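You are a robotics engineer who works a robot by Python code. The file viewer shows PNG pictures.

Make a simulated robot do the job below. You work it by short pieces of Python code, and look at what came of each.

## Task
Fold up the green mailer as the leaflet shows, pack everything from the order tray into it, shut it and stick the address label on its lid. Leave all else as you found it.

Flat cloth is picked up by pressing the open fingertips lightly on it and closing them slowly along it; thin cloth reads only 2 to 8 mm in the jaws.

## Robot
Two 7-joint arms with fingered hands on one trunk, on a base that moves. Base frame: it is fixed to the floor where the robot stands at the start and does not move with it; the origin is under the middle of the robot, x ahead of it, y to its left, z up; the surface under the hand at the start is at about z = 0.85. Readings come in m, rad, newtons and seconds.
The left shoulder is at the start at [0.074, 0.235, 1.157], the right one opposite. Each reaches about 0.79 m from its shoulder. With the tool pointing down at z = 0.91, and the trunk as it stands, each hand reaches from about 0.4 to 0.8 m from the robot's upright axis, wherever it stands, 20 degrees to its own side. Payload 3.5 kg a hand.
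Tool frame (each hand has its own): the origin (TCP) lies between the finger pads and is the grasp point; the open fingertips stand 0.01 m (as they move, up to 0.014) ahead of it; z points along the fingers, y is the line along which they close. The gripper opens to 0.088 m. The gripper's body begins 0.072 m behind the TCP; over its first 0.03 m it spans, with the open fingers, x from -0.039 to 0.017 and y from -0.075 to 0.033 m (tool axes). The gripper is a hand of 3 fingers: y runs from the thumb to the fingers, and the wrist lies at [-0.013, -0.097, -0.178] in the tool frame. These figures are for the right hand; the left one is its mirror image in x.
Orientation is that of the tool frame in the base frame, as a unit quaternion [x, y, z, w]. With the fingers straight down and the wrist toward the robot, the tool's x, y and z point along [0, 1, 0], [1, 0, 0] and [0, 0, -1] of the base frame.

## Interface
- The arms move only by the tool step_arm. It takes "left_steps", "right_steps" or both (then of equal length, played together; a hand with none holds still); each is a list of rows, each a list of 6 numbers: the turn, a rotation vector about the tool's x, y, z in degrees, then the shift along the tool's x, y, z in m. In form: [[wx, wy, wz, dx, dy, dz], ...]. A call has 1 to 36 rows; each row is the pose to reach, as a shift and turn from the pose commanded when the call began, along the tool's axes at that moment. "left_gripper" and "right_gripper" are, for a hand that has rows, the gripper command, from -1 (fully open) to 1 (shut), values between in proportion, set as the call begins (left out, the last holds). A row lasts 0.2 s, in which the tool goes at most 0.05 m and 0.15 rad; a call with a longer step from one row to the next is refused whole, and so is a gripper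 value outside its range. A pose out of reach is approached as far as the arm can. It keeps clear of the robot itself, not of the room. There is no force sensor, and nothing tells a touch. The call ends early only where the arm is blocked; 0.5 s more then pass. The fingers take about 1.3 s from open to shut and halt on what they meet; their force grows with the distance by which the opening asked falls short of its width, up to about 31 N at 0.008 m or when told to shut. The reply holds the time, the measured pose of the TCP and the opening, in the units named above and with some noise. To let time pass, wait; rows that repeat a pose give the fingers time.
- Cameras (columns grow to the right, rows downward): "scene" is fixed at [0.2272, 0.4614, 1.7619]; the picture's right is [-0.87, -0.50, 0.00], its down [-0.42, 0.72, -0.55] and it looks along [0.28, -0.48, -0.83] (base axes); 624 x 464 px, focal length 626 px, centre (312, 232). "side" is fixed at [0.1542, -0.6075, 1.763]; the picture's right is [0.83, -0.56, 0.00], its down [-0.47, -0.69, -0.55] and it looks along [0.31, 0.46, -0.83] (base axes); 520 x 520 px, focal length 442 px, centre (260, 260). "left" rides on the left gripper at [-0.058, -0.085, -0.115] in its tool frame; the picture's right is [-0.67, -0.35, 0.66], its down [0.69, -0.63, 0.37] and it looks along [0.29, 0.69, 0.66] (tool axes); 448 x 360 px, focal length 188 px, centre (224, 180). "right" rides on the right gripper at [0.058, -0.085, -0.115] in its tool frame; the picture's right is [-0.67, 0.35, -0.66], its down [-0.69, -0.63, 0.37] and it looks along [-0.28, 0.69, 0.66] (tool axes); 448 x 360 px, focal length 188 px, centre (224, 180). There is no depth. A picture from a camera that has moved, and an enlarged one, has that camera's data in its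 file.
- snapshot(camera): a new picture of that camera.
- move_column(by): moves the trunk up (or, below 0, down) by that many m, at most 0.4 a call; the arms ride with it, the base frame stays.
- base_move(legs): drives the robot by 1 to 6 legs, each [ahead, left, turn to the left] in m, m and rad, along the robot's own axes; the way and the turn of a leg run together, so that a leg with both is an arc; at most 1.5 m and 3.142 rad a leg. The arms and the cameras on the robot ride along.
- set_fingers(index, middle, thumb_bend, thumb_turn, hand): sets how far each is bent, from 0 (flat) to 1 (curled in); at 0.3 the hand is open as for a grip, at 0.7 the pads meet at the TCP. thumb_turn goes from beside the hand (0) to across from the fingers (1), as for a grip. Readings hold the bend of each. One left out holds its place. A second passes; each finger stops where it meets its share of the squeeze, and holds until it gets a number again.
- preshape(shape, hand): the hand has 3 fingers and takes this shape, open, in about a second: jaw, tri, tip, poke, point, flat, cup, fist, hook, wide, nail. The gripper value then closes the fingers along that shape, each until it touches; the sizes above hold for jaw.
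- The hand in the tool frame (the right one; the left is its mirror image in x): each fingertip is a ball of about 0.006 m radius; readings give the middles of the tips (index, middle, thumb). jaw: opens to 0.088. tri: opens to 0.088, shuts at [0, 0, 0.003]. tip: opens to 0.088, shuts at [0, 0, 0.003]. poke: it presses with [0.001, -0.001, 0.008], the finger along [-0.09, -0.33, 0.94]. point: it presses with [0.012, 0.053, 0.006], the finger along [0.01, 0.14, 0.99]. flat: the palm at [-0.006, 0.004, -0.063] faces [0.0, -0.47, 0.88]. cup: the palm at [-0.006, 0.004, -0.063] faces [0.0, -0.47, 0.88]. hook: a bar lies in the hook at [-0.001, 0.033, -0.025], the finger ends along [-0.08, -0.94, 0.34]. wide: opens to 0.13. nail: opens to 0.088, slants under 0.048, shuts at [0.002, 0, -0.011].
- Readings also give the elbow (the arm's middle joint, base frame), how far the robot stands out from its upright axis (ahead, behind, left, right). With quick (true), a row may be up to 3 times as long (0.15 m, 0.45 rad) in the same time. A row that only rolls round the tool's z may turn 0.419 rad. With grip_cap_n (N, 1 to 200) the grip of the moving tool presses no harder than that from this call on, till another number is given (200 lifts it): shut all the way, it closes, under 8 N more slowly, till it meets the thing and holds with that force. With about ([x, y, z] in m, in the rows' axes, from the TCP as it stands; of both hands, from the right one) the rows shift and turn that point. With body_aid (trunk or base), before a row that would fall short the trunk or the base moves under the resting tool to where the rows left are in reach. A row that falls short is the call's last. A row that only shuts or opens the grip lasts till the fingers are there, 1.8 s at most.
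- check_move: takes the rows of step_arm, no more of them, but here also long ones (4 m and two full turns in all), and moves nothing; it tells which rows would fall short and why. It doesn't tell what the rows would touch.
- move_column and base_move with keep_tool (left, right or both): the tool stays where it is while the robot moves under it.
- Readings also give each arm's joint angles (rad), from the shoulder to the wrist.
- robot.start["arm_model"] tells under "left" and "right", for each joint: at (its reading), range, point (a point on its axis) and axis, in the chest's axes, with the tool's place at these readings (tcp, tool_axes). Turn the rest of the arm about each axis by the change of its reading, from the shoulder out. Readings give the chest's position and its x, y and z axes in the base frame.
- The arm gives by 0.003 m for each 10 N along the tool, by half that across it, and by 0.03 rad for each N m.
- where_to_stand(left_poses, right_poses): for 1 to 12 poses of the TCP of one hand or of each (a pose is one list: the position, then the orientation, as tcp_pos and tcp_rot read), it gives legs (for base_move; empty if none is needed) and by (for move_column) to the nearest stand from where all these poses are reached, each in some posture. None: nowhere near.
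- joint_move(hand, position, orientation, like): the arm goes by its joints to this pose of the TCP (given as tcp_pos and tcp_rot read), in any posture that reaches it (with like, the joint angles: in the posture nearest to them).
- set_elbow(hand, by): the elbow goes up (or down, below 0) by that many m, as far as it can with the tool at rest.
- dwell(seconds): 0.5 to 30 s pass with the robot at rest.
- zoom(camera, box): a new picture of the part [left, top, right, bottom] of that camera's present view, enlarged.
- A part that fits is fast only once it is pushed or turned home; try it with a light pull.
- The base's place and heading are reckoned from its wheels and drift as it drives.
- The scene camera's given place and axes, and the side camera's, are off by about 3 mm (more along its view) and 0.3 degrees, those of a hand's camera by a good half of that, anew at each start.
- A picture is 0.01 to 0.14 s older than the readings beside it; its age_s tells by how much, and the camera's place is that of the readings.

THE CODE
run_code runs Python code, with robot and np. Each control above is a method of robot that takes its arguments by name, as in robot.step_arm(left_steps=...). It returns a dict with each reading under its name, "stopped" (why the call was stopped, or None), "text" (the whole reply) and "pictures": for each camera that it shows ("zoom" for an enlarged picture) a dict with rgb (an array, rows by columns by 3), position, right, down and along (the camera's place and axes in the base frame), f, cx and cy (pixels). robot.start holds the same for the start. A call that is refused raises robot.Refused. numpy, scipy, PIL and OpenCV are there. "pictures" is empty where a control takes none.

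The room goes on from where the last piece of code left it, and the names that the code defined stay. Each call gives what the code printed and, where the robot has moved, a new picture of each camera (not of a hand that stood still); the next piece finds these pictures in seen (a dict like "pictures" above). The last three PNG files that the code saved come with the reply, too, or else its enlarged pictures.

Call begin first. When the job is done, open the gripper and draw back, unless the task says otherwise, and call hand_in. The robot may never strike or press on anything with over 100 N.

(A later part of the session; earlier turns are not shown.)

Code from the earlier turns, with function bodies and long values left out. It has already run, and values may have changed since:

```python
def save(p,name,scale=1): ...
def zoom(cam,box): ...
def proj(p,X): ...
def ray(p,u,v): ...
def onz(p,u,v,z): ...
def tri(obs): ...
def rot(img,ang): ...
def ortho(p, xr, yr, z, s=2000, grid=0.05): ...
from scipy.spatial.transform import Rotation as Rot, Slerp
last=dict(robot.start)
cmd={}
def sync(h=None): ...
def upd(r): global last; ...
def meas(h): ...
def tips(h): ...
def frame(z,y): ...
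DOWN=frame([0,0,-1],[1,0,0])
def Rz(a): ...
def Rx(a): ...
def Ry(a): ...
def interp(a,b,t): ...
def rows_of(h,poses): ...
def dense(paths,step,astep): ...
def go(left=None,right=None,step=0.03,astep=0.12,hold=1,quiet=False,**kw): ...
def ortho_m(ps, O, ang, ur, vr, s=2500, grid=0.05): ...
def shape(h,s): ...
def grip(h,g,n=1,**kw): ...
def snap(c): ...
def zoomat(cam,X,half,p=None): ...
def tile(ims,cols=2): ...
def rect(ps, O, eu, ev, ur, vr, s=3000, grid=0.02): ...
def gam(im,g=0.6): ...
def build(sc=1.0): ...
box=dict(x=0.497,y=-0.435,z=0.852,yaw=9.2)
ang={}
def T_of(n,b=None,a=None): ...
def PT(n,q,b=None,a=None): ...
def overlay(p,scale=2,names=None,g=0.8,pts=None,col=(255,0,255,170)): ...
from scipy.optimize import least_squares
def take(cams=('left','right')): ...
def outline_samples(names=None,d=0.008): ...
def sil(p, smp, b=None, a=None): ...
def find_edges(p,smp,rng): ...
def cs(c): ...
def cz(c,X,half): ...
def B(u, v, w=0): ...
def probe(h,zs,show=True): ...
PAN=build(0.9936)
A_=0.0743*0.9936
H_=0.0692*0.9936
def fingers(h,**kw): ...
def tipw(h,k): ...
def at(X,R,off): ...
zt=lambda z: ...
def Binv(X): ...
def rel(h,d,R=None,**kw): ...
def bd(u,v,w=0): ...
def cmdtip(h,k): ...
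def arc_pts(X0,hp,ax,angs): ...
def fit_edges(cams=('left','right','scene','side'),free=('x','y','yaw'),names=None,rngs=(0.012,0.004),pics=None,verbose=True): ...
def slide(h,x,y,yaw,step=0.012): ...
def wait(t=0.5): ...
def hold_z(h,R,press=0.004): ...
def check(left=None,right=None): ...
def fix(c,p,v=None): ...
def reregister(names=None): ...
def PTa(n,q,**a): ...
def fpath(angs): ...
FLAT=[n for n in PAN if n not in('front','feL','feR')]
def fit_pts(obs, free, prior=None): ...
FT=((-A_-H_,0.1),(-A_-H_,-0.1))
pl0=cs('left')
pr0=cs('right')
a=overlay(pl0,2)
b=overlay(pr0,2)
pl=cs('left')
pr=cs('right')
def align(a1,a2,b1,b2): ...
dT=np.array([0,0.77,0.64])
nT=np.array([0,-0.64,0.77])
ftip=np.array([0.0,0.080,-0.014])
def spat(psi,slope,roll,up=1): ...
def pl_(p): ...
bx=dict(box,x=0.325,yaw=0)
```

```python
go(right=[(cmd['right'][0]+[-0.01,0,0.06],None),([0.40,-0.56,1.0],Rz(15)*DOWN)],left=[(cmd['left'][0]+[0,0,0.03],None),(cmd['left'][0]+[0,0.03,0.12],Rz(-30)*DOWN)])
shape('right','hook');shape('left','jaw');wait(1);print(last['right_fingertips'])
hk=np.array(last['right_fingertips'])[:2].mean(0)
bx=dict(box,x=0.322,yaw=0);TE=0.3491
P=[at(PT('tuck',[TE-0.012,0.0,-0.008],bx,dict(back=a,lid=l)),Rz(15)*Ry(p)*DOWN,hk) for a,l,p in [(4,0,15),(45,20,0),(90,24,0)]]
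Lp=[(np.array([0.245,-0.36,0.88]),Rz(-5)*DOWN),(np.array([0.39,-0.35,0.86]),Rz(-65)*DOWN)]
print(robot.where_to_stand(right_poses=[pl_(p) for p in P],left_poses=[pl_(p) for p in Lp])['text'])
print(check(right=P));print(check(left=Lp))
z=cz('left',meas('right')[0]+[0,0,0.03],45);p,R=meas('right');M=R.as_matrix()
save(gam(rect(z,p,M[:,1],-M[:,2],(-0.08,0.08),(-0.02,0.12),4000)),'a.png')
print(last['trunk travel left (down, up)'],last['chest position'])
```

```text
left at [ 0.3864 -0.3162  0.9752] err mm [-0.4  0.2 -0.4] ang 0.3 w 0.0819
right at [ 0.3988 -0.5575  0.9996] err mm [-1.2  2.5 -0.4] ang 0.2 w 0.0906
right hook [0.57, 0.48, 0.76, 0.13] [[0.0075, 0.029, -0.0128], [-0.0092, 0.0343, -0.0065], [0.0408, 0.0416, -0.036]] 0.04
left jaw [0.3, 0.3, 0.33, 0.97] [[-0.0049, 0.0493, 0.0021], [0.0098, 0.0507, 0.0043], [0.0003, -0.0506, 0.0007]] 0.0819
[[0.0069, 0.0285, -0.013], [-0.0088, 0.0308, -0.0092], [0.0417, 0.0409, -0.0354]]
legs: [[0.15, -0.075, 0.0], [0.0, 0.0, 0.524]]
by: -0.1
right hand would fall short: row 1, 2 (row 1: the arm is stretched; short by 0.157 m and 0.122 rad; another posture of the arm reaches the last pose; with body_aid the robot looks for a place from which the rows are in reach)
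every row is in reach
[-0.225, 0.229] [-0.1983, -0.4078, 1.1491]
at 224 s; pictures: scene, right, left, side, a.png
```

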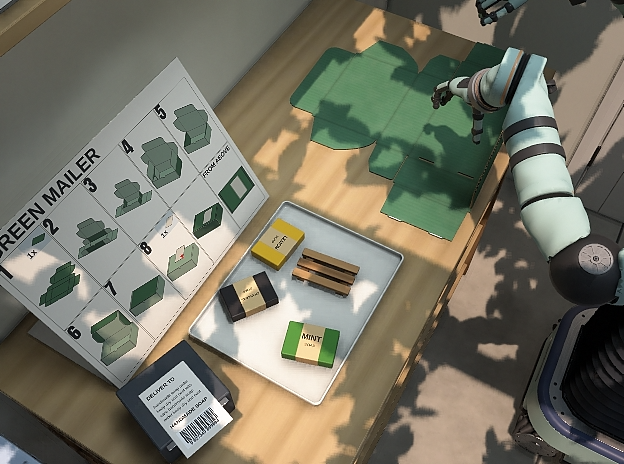

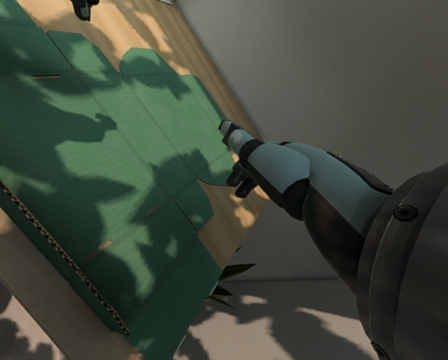

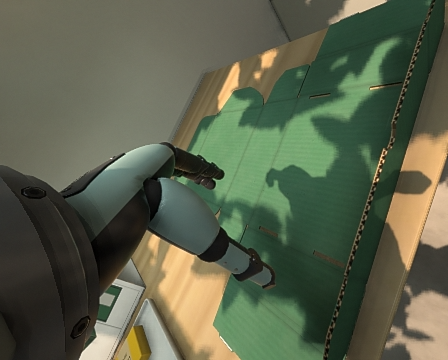

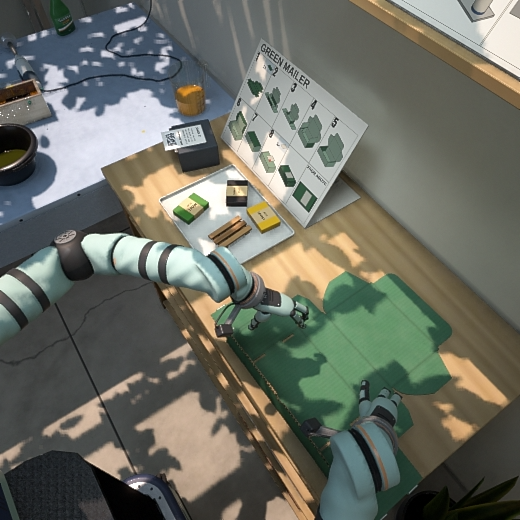

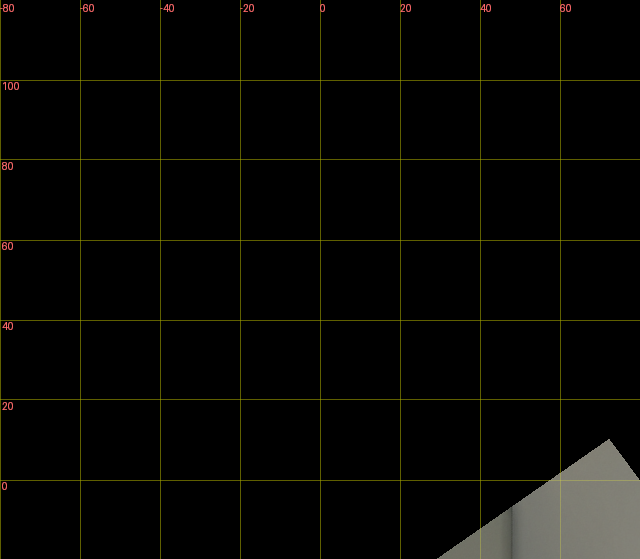

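```python
AM=robot.start['arm_model']
def fk(h,q,full=False):
    m=AM[h];R=np.eye(3);t=np.zeros(3);pts=[];axs=[]
    for i in range(7):
        a=np.array(m['axis'][i]);a=a/np.linalg.norm(a);p=np.array(m['point'][i])
        pts.append(R@p+t);axs.append(R@a)
        Ri=Rot.from_rotvec(a*(q[i]-m['at'][i])).as_matrix()
        t=t+R@(p-Ri@p);R=R@Ri
    P=R@np.array(m['tcp'])+t;M=R@np.array(m['tool_axes']).T
    return (P,M,np.array(pts),np.array(axs)) if full else (P,M)
def chest(d=(0,0,0),dyaw=0):
    C=np.array(last['chest position']);M=np.array(last['chest axes']).T
    o=np.array([*last['robot x, y, heading'][:2],0]);Q=Rz(dyaw).as_matrix()
    return o+Q@(C-o)+np.array(d),Q@M
def ik(h,pose,q0=None,ch=None,it=60):
    C,CM=ch or chest();P=CM.T@(np.array(pose[0])-C);M=CM.T@pose[1].as_matrix()
    q=np.array(last[h+'_joint angles'] if q0 is None else q0,float);lo,hi=np.array(AM[h]['range']).T
    for k in range(it):
        p,m,pts,axs=fk(h,q,True)
        e=np.r_[P-p,0.3*Rot.from_matrix(M@m.T).as_rotvec()]
        if np.linalg.norm(e)<2e-4: break
        J=np.r_[np.cross(axs,p-pts).T,0.3*axs.T]
        w=np.ones(7)
        dq=J.T@np.linalg.solve(J@J.T+1e-4*np.eye(6),e)
        w[((q<=lo+0.03)&(dq<0))|((q>=hi-0.03)&(dq>0))]=0
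        J=J*w;dq=J.T@np.linalg.solve(J@J.T+1e-4*np.eye(6),e)
        q=np.clip(q+dq*min(1,0.25/max(1e-9,abs(dq).max())),lo+0.03,hi-0.03)
    return q,np.linalg.norm(e),(CM@pts.T).T+C
def ikpath(h,poses,ch=None,q0=None,start=None):
    q=q0;cur=start;out=[]
    for p in poses:
        if cur is not None:
            for t in (0.25,0.5,0.75): q,_,_=ik(h,interp(cur,p,t),q,ch,15)
        q,e,pts=ik(h,p,q,ch);cur=p;out.append((q,e,pts))
        print('  ',h,'err %.3f'%e,'q',np.round(q,2),'elbow',np.round(pts[3],2),'wrist',np.round(pts[5],2))
    return out
for h in('left','right'):
    p,m=fk(h,last[h+'_joint angles']);C,CM=chest();print(CM@p+C,meas(h)[0])
P=[at(PT('tuck',[TE-0.012,0.0,-0.008],bx,dict(back=a,lid=l)),Rz(15)*Ry(p)*DOWN,hk) for a,l,p in [(4,0,5),(45,20,0),(90,24,-10),(120,24,-10)]]
for dx,dy,dyaw in[(0.14,0,0),(0.17,0,0),(0.17,0.08,0),(0.12,0.05,15)]:
    print(dx,dy,dyaw);ch=chest((dx,dy,0),dyaw);ikpath('right',P,ch);ikpath('left',Lp,ch)
```

```text
[ 0.3836 -0.3144  0.9779] [ 0.3864 -0.3162  0.9751]
[ 0.3975 -0.5575  1.0028] [ 0.3989 -0.5574  0.9996]
0.14 0 0
   right err 0.003 q [ 1.49  0.04 -0.49  0.23  0.89 -1.05  0.45] elbow [ 0.28 -0.54  1.1 ] wrist [ 0.55 -0.46  1.04]
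   right err 0.000 q [ 1.25  0.18 -0.28  1.56  1.27 -2.38  1.35] elbow [ 0.28 -0.62  1.04] wrist [ 0.41 -0.46  1.24]
   right err 0.000 q [ 1.5   0.63 -0.81  2.43  2.09 -2.7   2.66] elbow [ 0.3  -0.71  1.14] wrist [ 0.18 -0.47  1.24]
   right err 0.056 q [ 2.33  0.43 -1.55  2.48  1.85 -1.85  2.97] elbow [ 0.24 -0.58  1.34] wrist [ 0.08 -0.41  1.18]
   left err 0.000 q [ 1.16  0.61 -1.36  2.47  1.42 -2.46  2.73] elbow [ 0.25 -0.07  1.03] wrist [ 0.15 -0.34  1.06]
   left err 0.000 q [ 1.23  0.9  -1.26  1.88  1.48 -0.91  0.36] elbow [ 0.24 -0.    1.09] wrist [ 0.36 -0.26  1.04]
0.17 0 0
   right err 0.000 q [ 1.24  0.12 -0.44  0.76  0.81 -1.36  0.71] elbow [ 0.3  -0.6   1.03] wrist [ 0.55 -0.46  1.04]
   right err 0.000 q [ 1.18  0.04 -0.16  1.69  1.28 -2.65  1.45] elbow [ 0.29 -0.59  1.01] wrist [ 0.41 -0.46  1.24]
   right err 0.005 q [ 1.57  0.6  -0.84  2.48  2.32 -2.83  2.95] elbow [ 0.33 -0.7   1.16] wrist [ 0.18 -0.47  1.25]
   right err 0.062 q [ 2.94  0.25 -1.76  2.48  1.75 -1.17  2.97] elbow [ 0.12 -0.51  1.44] wrist [ 0.07 -0.4   1.17]
   left err 0.012 q [ 1.03  0.5  -1.32  2.48  1.63 -2.83  2.97] elbow [ 0.26 -0.09  0.98] wrist [ 0.16 -0.35  1.05]
   left err 0.000 q [ 1.    0.85 -1.02  1.99  1.41 -1.15  0.43] elbow [0.24 0.   1.03] wrist [ 0.36 -0.26  1.04]
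0.17 0.08 0
   right err 0.000 q [ 1.11  0.26 -0.35  0.97  0.88 -1.46  0.63] elbow [ 0.29 -0.57  1.  ] wrist [ 0.55 -0.46  1.04]
   right err 0.000 q [ 1.11  0.28 -0.14  1.81  1.55 -2.68  1.5 ] elbow [ 0.29 -0.58  1.01] wrist [ 0.41 -0.46  1.24]
   right err 0.096 q [ 1.42  0.79 -0.58  2.48  2.43 -2.83  2.66] elbow [ 0.31 -0.68  1.12] wrist [ 0.22 -0.45  1.27]
   right err 0.127 q [ 2.25  0.47 -1.44  2.48  2.1  -2.03  2.97] elbow [ 0.29 -0.52  1.33] wrist [ 0.11 -0.33  1.2 ]
   left err 0.009 q [ 1.38  0.32 -1.49  2.29  1.57 -2.47  2.97] elbow [ 0.31 -0.09  1.06] wrist [ 0.16 -0.34  1.06]
   left err 0.000 q [ 1.3   0.69 -1.32  1.88  1.3  -1.    0.67] elbow [0.29 0.02 1.08] wrist [ 0.36 -0.26  1.04]
0.12 0.05 15
   right err 0.000 q [ 1.    0.46 -0.2   1.01  0.88 -1.49  0.66] elbow [ 0.3  -0.58  1.  ] wrist [ 0.55 -0.46  1.04]
   right err 0.000 q [ 1.02  0.49 -0.01  1.84  1.6  -2.71  1.56] elbow [ 0.3  -0.59  1.01] wrist [ 0.41 -0.46  1.24]
   right err 0.097 q [ 1.32  1.03 -0.5   2.48  2.46 -2.83  2.69] elbow [ 0.32 -0.68  1.12] wrist [ 0.22 -0.45  1.27]
   right err 0.125 q [ 2.71  0.4  -1.9   2.48  1.93 -1.42  2.97] elbow [ 0.17 -0.44  1.42] wrist [ 0.08 -0.32  1.17]
   left err 0.000 q [ 1.28  0.25 -1.35  2.09  1.27 -2.18  2.33] elbow [ 0.18 -0.05  1.03] wrist [ 0.15 -0.34  1.06]
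   left err 0.000 q [ 1.37  0.35 -1.24  1.39  1.63 -1.02  0.11] elbow [ 0.19 -0.03  1.06] wrist [ 0.36 -0.26  1.04]
at 224 s; pictures: none, as the robot has not moved
```

```python
r=upd(robot.base_move(legs=[[0.07,0,0]]));wait(1);sync();print(last['robot x, y, heading'])
reregister(FLAT)
grip('left',0.0)
Rl=Rz(box['yaw'])*DOWN
Xp=PT('front',[-A_-0.045,0.045,0])
bx=dict(box,x=0.322,yaw=0)
print(check(left=[(Xp+[0,0,0.06],Rl),(Xp,Rl),(Xp+[-0.08,0,-0.012],Rl)]))
P=[at(PT('lid',[0.265,-0.118,-0.008],bx,dict(back=a,lid=l)),Rz(0)*Ry(p)*DOWN,hk) for a,l,p in [(8,0,10),(45,20,0),(90,24,-10)]]
print(check(right=P))
go(left=[(Xp+[0,0,0.06],Rl),(Xp,Rl)],step=0.015)
save(overlay(cs('left'),2),'a.png')
```

```text
[-0.1473, -0.407, 0.016]
{'x': 0.3861, 'y': -0.4187, 'z': 0.8515, 'yaw': 1.9637} {'front': 93.0} med 0.28 [103, 76]
{'x': 0.3877, 'y': -0.4194, 'z': 0.8515, 'yaw': 1.7895} {'front': 93.0} med 1.08 [63, 90]
left grip 0.0 [0.51, 0.5, 0.51, 1.0] [[-0.0047, 0.027, 0.0044], [0.0094, 0.0275, 0.0026], [0.0001, -0.0273, 0.0015]] 0.043
every row is in reach
every row is in reach
left at [ 0.3162 -0.3789  0.8966] err mm [ 1.3 -2.3  0.2] ang 0.4 w 0.0434
at 232 s; pictures: scene, right, left, side, a.png
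```

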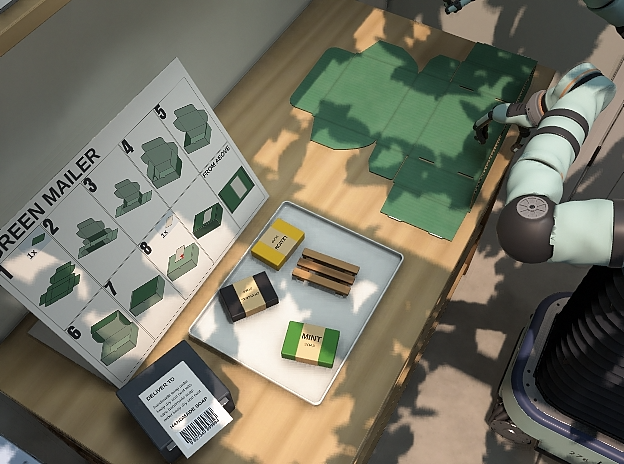

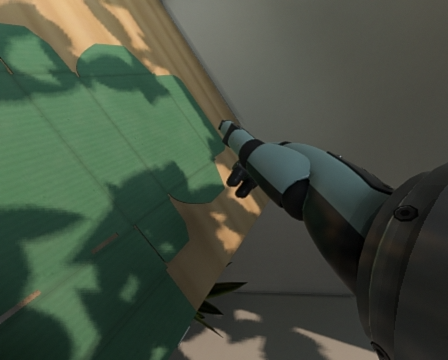

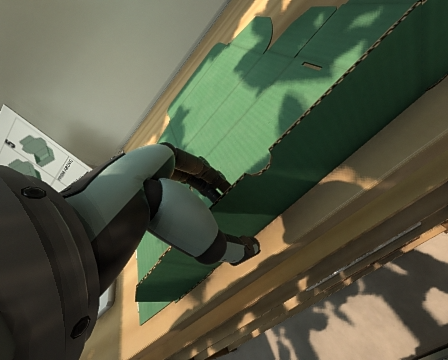

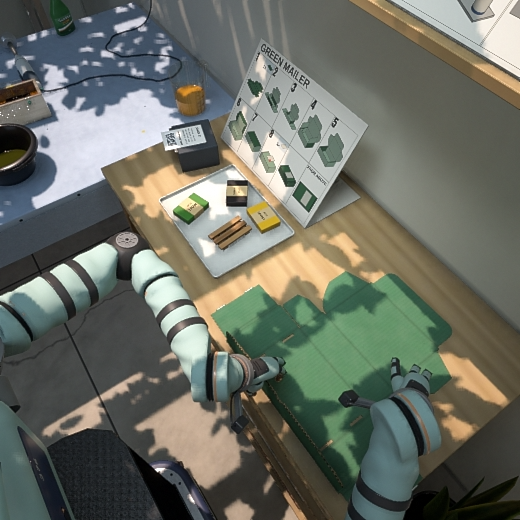

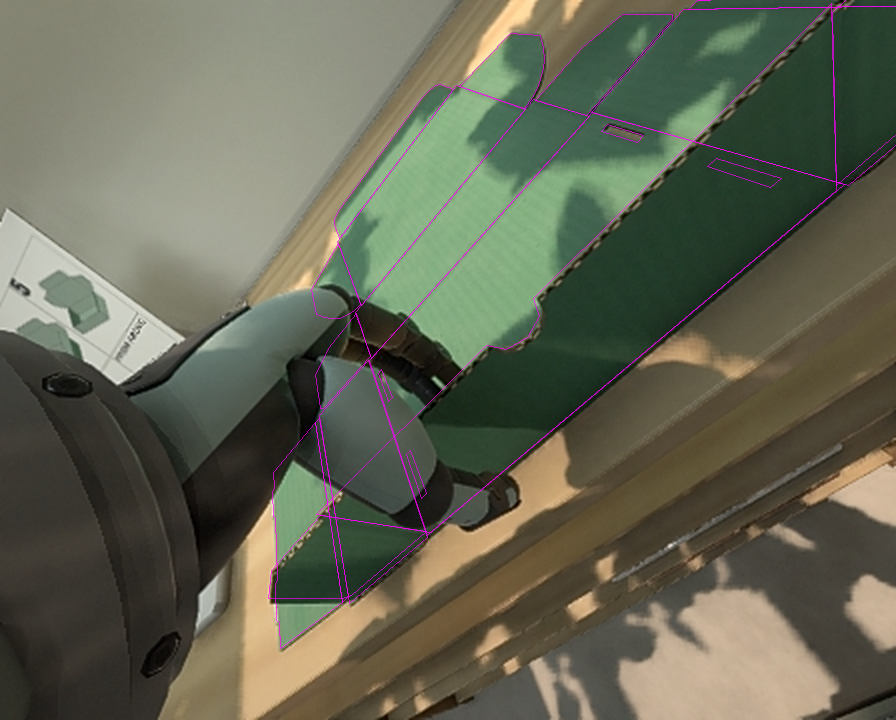

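```python
grip('left',1,grip_cap_n=15)
slide('left',0.322,-0.42,0)
pics=fit_edges(names=FLAT,rngs=(0.02,0.008,0.004))
save(tile([overlay(pics[0],2),overlay(pics[1],2)]),'a.png')
```

```text
left grip 1 [0.71, 0.72, 0.67, 1.0] [[-0.0048, 0.0, 0.0033], [0.0087, 0.0012, 0.0012], [-0.0005, -0.01, 0.002]] 0.0
left at [ 0.2502 -0.3753  0.8979] err mm [-0.3 -0.3  1.5] ang 0.0 w 0.0
{'x': 0.3247, 'y': -0.417, 'z': 0.8515, 'yaw': 1.7013} {'front': 93.0} med 0.33 [73, 79, 113, 78]
at 236 s; pictures: scene, left, side, a.png
```

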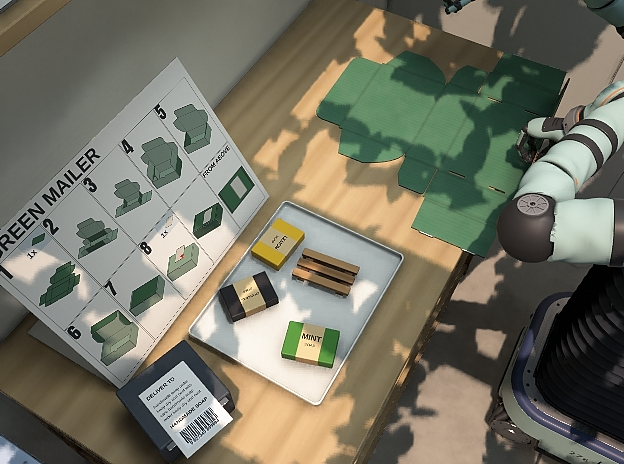

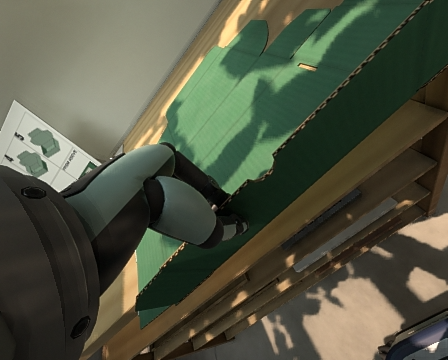

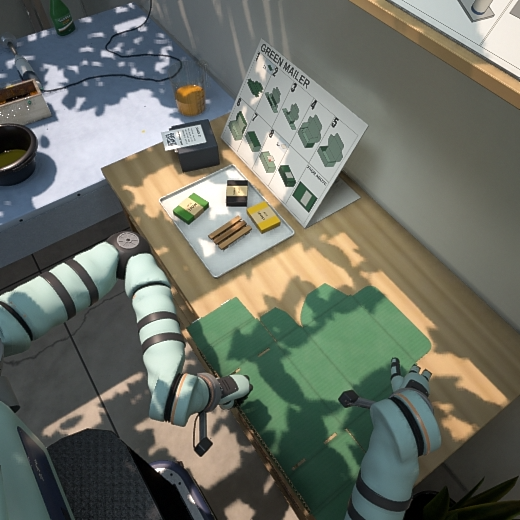

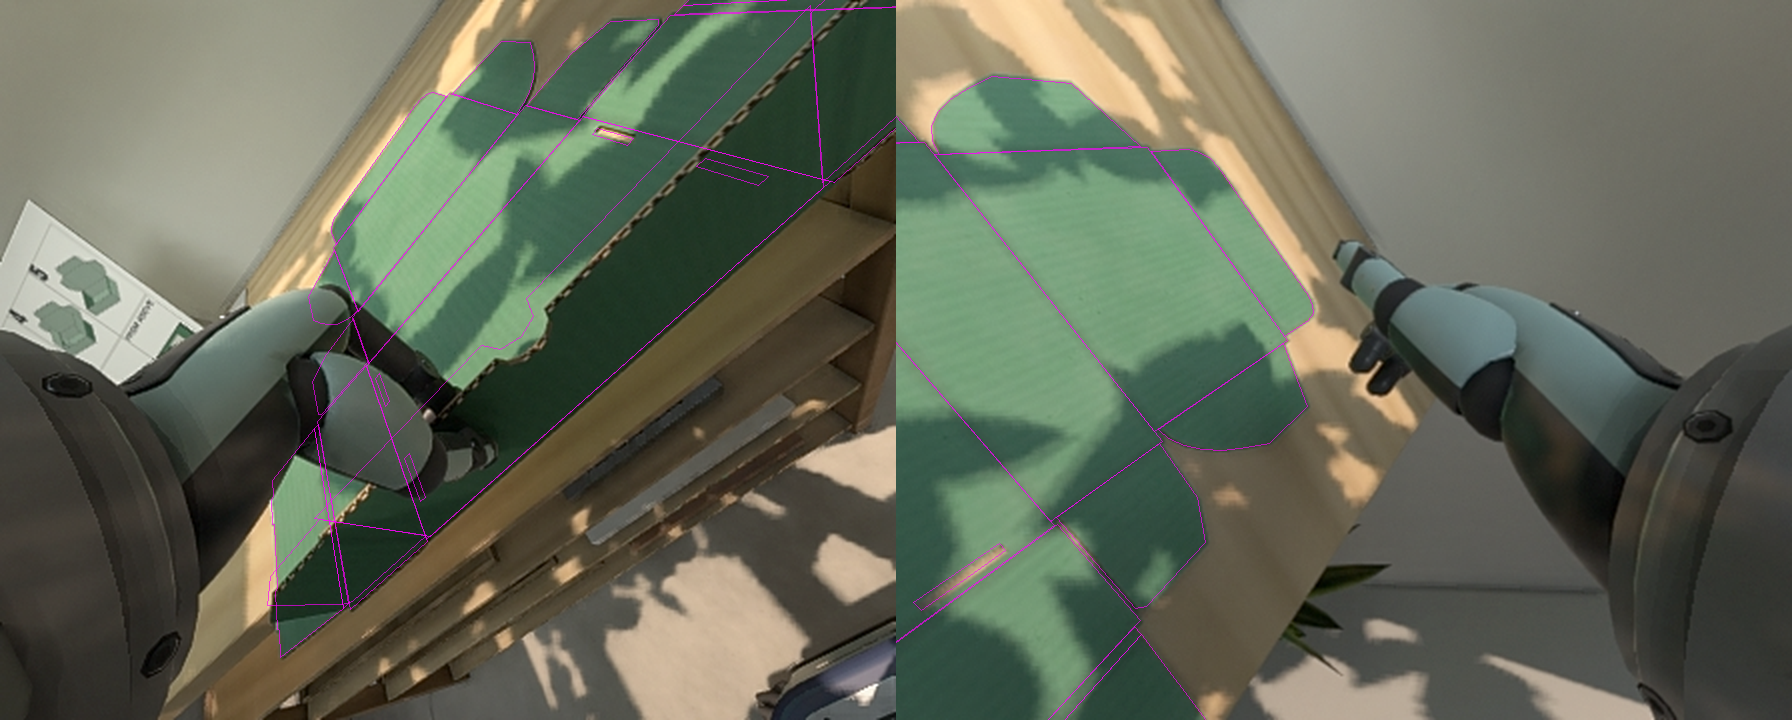

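```python
go(right=([0.56,-0.57,0.93],Rz(25)*Ry(-15)*DOWN))
E=np.array([0.288,-0.42,0.85]);L0=cmd['left'];box0=dict(box)
def seesaw(a):
    Q=Ry(-a);return (E+Q.apply(L0[0]-E),Q*L0[1])
def setsaw(a):
    c=E+Ry(-a).apply(np.array([box0['x'],box0['y'],box0['z']])-E);box.update(x=c[0],z=c[2],pitch=-a)
print(check(left=seesaw(16)))
go(left=[seesaw(a) for a in (4,8,11,14)],step=0.003,astep=0.03)
setsaw(14)
pl=cs('left');pr=cs('right');ps=cz('scene',B(0.1,0,0),110)
save(tile([overlay(pl,2),overlay(pr,2),overlay(ps,1.5)]),'a.png')
```

```text
right at [ 0.5596 -0.5703  0.9286] err mm [-0.4 -0.3 -1.4] ang 0.1 w 0.04
every row is in reach
left at [ 0.2398 -0.375   0.8867] err mm [-0.6  0.   0.7] ang 0.3 w 0.0
at 240 s; pictures: scene, right, left, side, a.png
```

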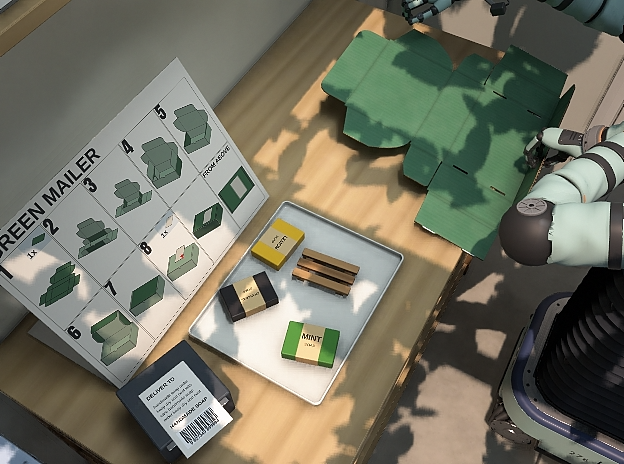

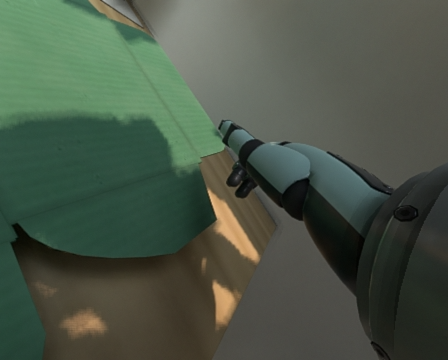

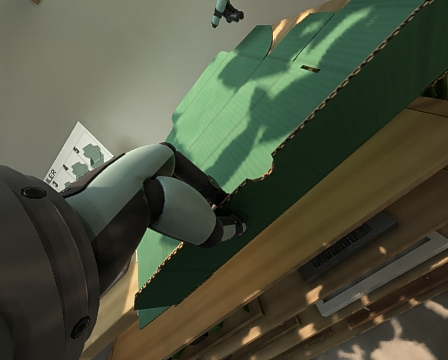

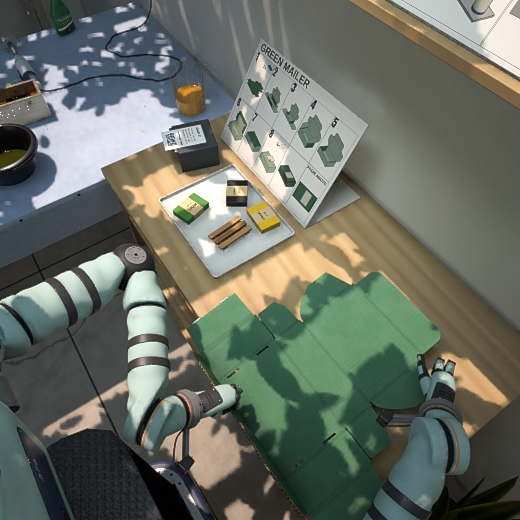

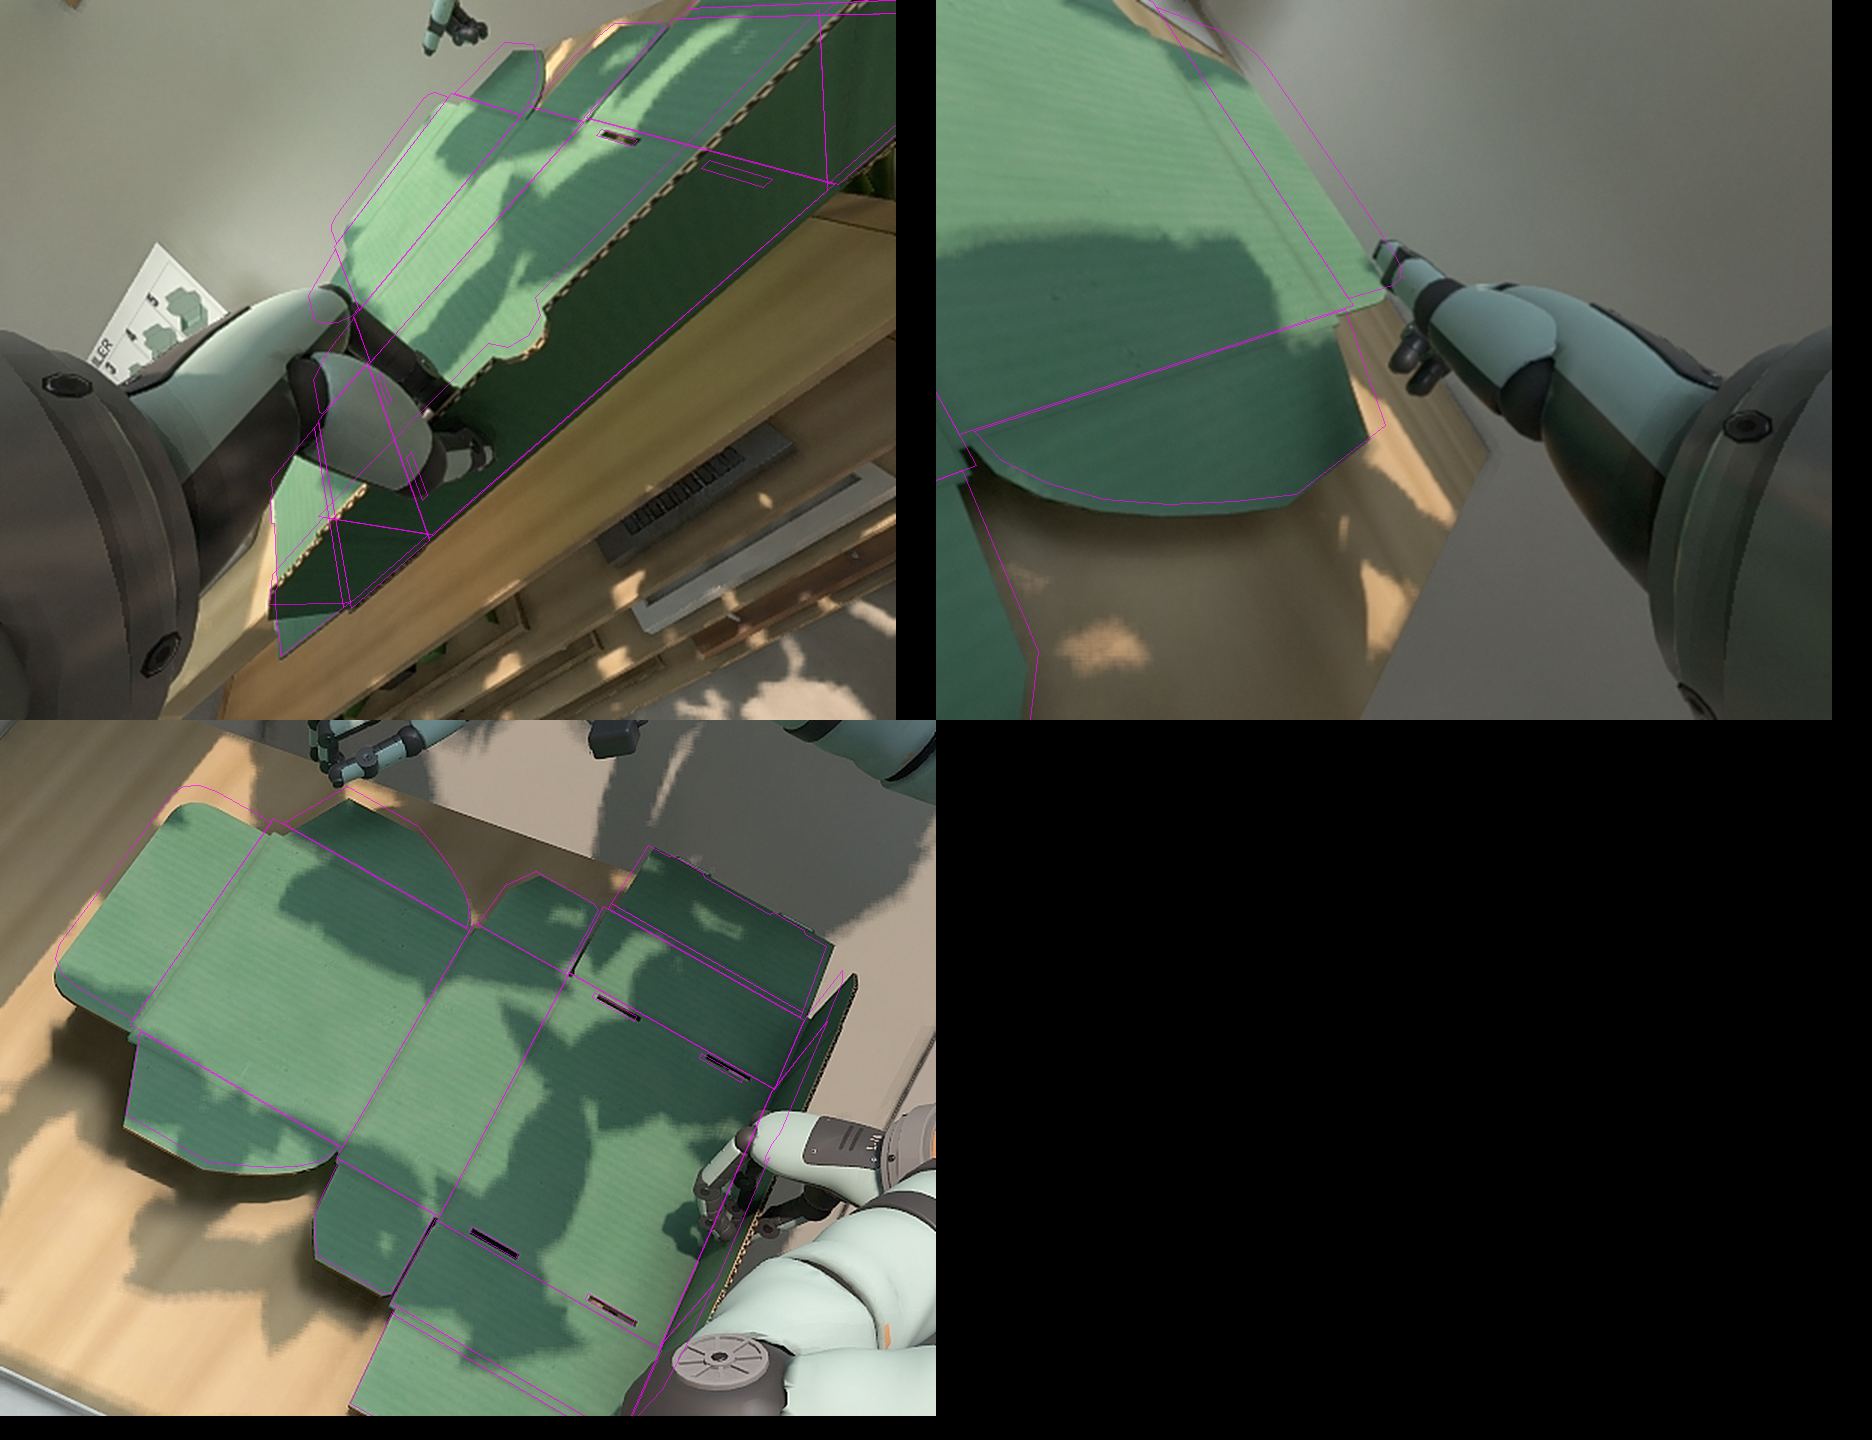

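```python
go(right=([0.60,-0.60,0.99],Rz(5)*DOWN))
fingers('right',thumb_turn=1.0,thumb_bend=0.1);wait(1);print(last['right_fingertips'])
ang.update(back=-2,lid=-1)
pics=fit_edges(names=FLAT,free=('x','y','z','yaw','pitch','back','lid'),rngs=(0.012,0.005,0.003))
save(tile([overlay(pics[0],2),overlay(pics[1],2)]),'a.png')
print(PT('lid',[0.277,-0.116]),PT('tuck',[TE,0]))
```

```text
right at [ 0.6005 -0.6006  0.9895] err mm [ 0.5 -0.6 -0.5] ang 0.3 w 0.04
right [0.6, 0.52, 0.22, 0.38] [[0.0069, 0.0285, -0.013], [-0.0088, 0.0308, -0.0092], [0.0652, -0.0484, -0.0244]]
[[0.0069, 0.0285, -0.013], [-0.0088, 0.0308, -0.0092], [0.0164, -0.0618, -0.0035]]
{'x': 0.3214, 'y': -0.4178, 'z': 0.8581, 'yaw': 1.2681, 'pitch': -13.9546} {'front': 93.0, 'back': -2.5, 'lid': -0.8} med 0.30 [24, 14, 57, 78]
[ 0.595  -0.5278  0.9144] [ 0.6633 -0.4102  0.9278]
at 244 s; pictures: scene, right, side, a.png
```

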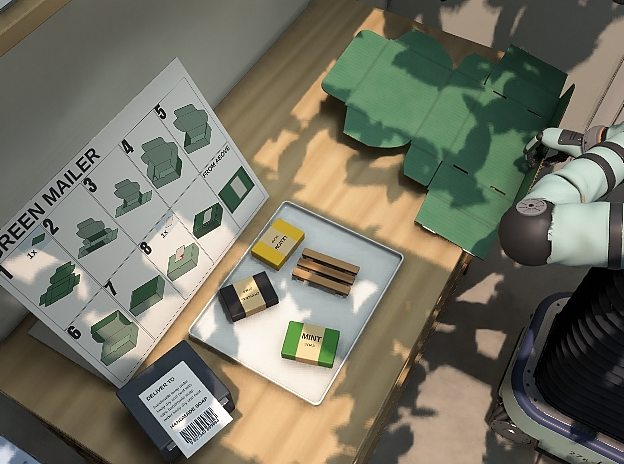

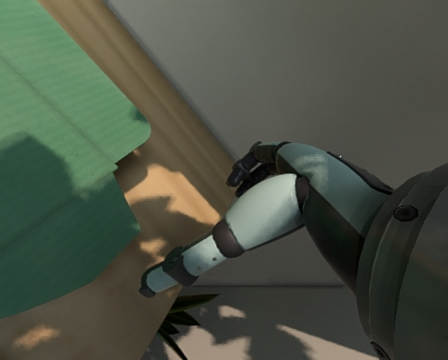

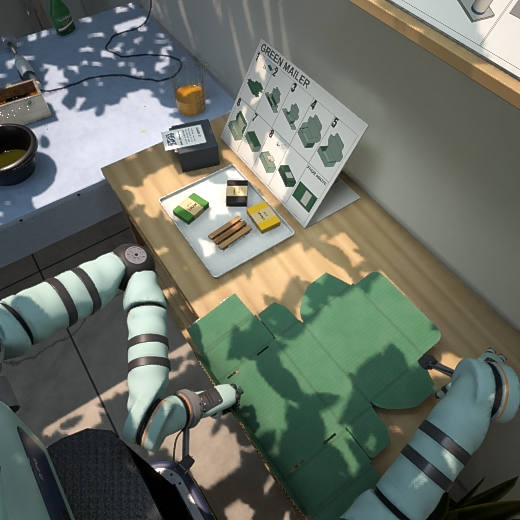

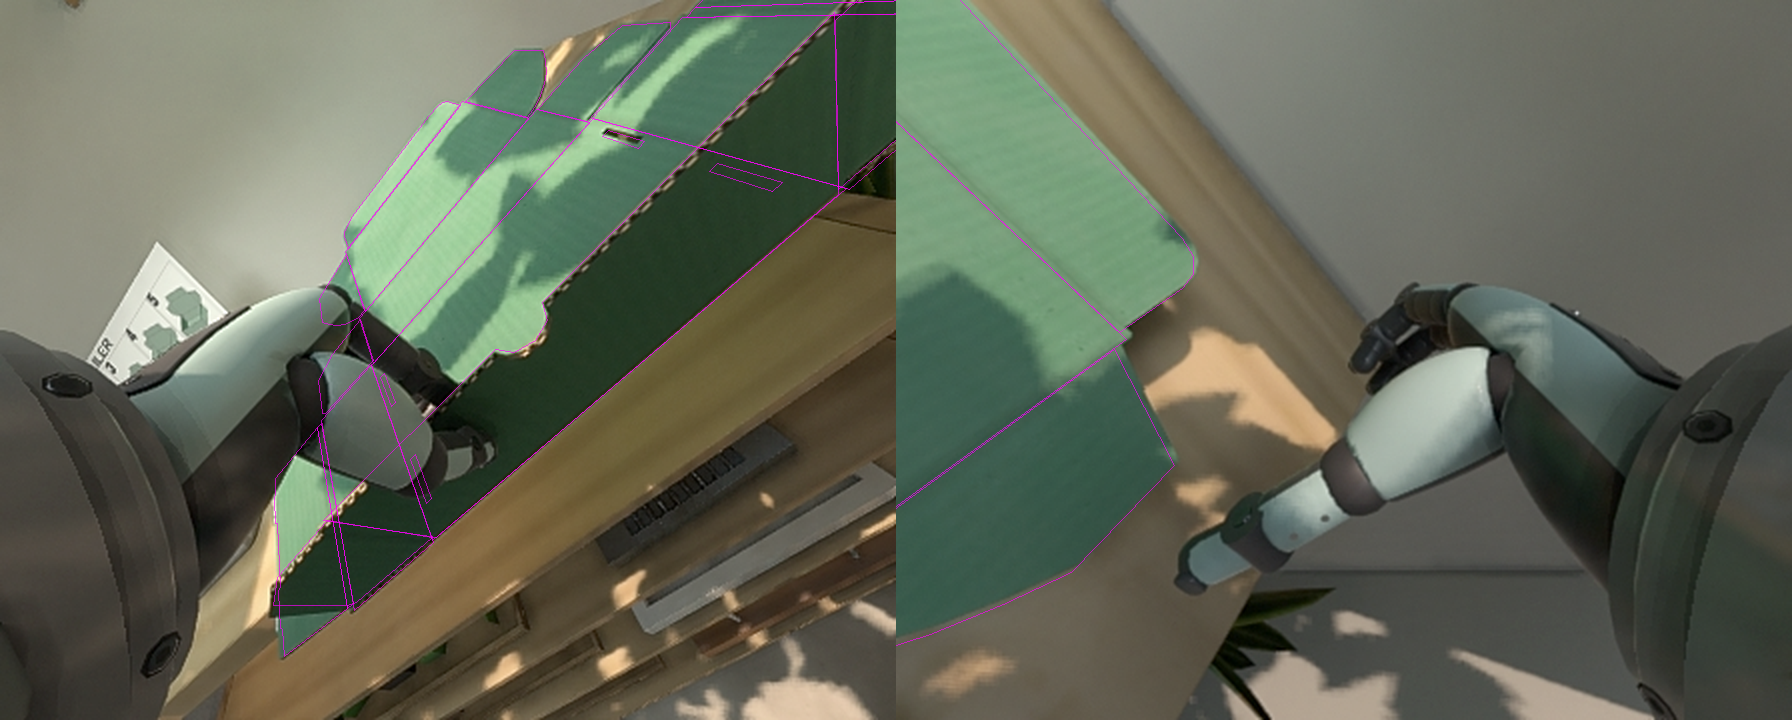

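```python
fingers('right',thumb_bend=0.0);wait(0.5);print(last['right_fingertips'])
hk=np.array(last['right_fingertips'])[0]
Rh=Rz(-3)*Ry(10)*DOWN
P=[at(PT('lid',[0.297,-0.117,0.04]),Rh,hk),at(PT('lid',[0.293,-0.117,-0.012]),Rh,hk),at(PT('lid',[0.265,-0.117,-0.011]),Rh,hk)]
print(check(right=P))
go(right=P[:2],step=0.015)
a=overlay(cz('right',tips('right')[0],60),2)
def inv(n,X):
    R,t=T_of(n);return R.inv().apply(np.array(X)-t)
print(inv('lid',tips('right')))
go(right=P[2],step=0.008)
print(inv('lid',tips('right')))
save(tile([a,overlay(cz('right',tips('right')[0],60),2),overlay(cz('side',tips('right')[0],30),1.5),overlay(cz('scene',tips('right')[0],30),1.4)]),'a.png')
```

```text
right [0.6, 0.52, 0.01, 0.95] [[0.0069, 0.0285, -0.013], [-0.0088, 0.0308, -0.0092], [0.0017, -0.0649, -0.0066]]
[[0.0069, 0.0285, -0.013], [-0.0088, 0.0308, -0.0092], [0.0017, -0.0649, -0.0066]]
right hand would fall short: row 2 (row 2: the arm is stretched; short by 0.033 m and 0.0 rad; another posture of the arm reaches the last pose; with body_aid the robot looks for a place from which the rows are in reach)
right at [ 0.5797 -0.5311  0.9229] err mm [-2.6  2.6 25.2] ang 0.5 w 0.0784
[[ 0.2951 -0.1142  0.0133]
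 [ 0.2948 -0.13    0.0093]
 [ 0.2052 -0.1126  0.0399]]
right at [ 0.549  -0.5358  0.9202] err mm [-5.6 -1.5 26.7] ang 0.3 w 0.0784
[[ 0.2643 -0.1183  0.0164]
 [ 0.2641 -0.1341  0.0123]
 [ 0.1745 -0.1167  0.043 ]]
at 249 s; pictures: scene, right, side, a.png
```

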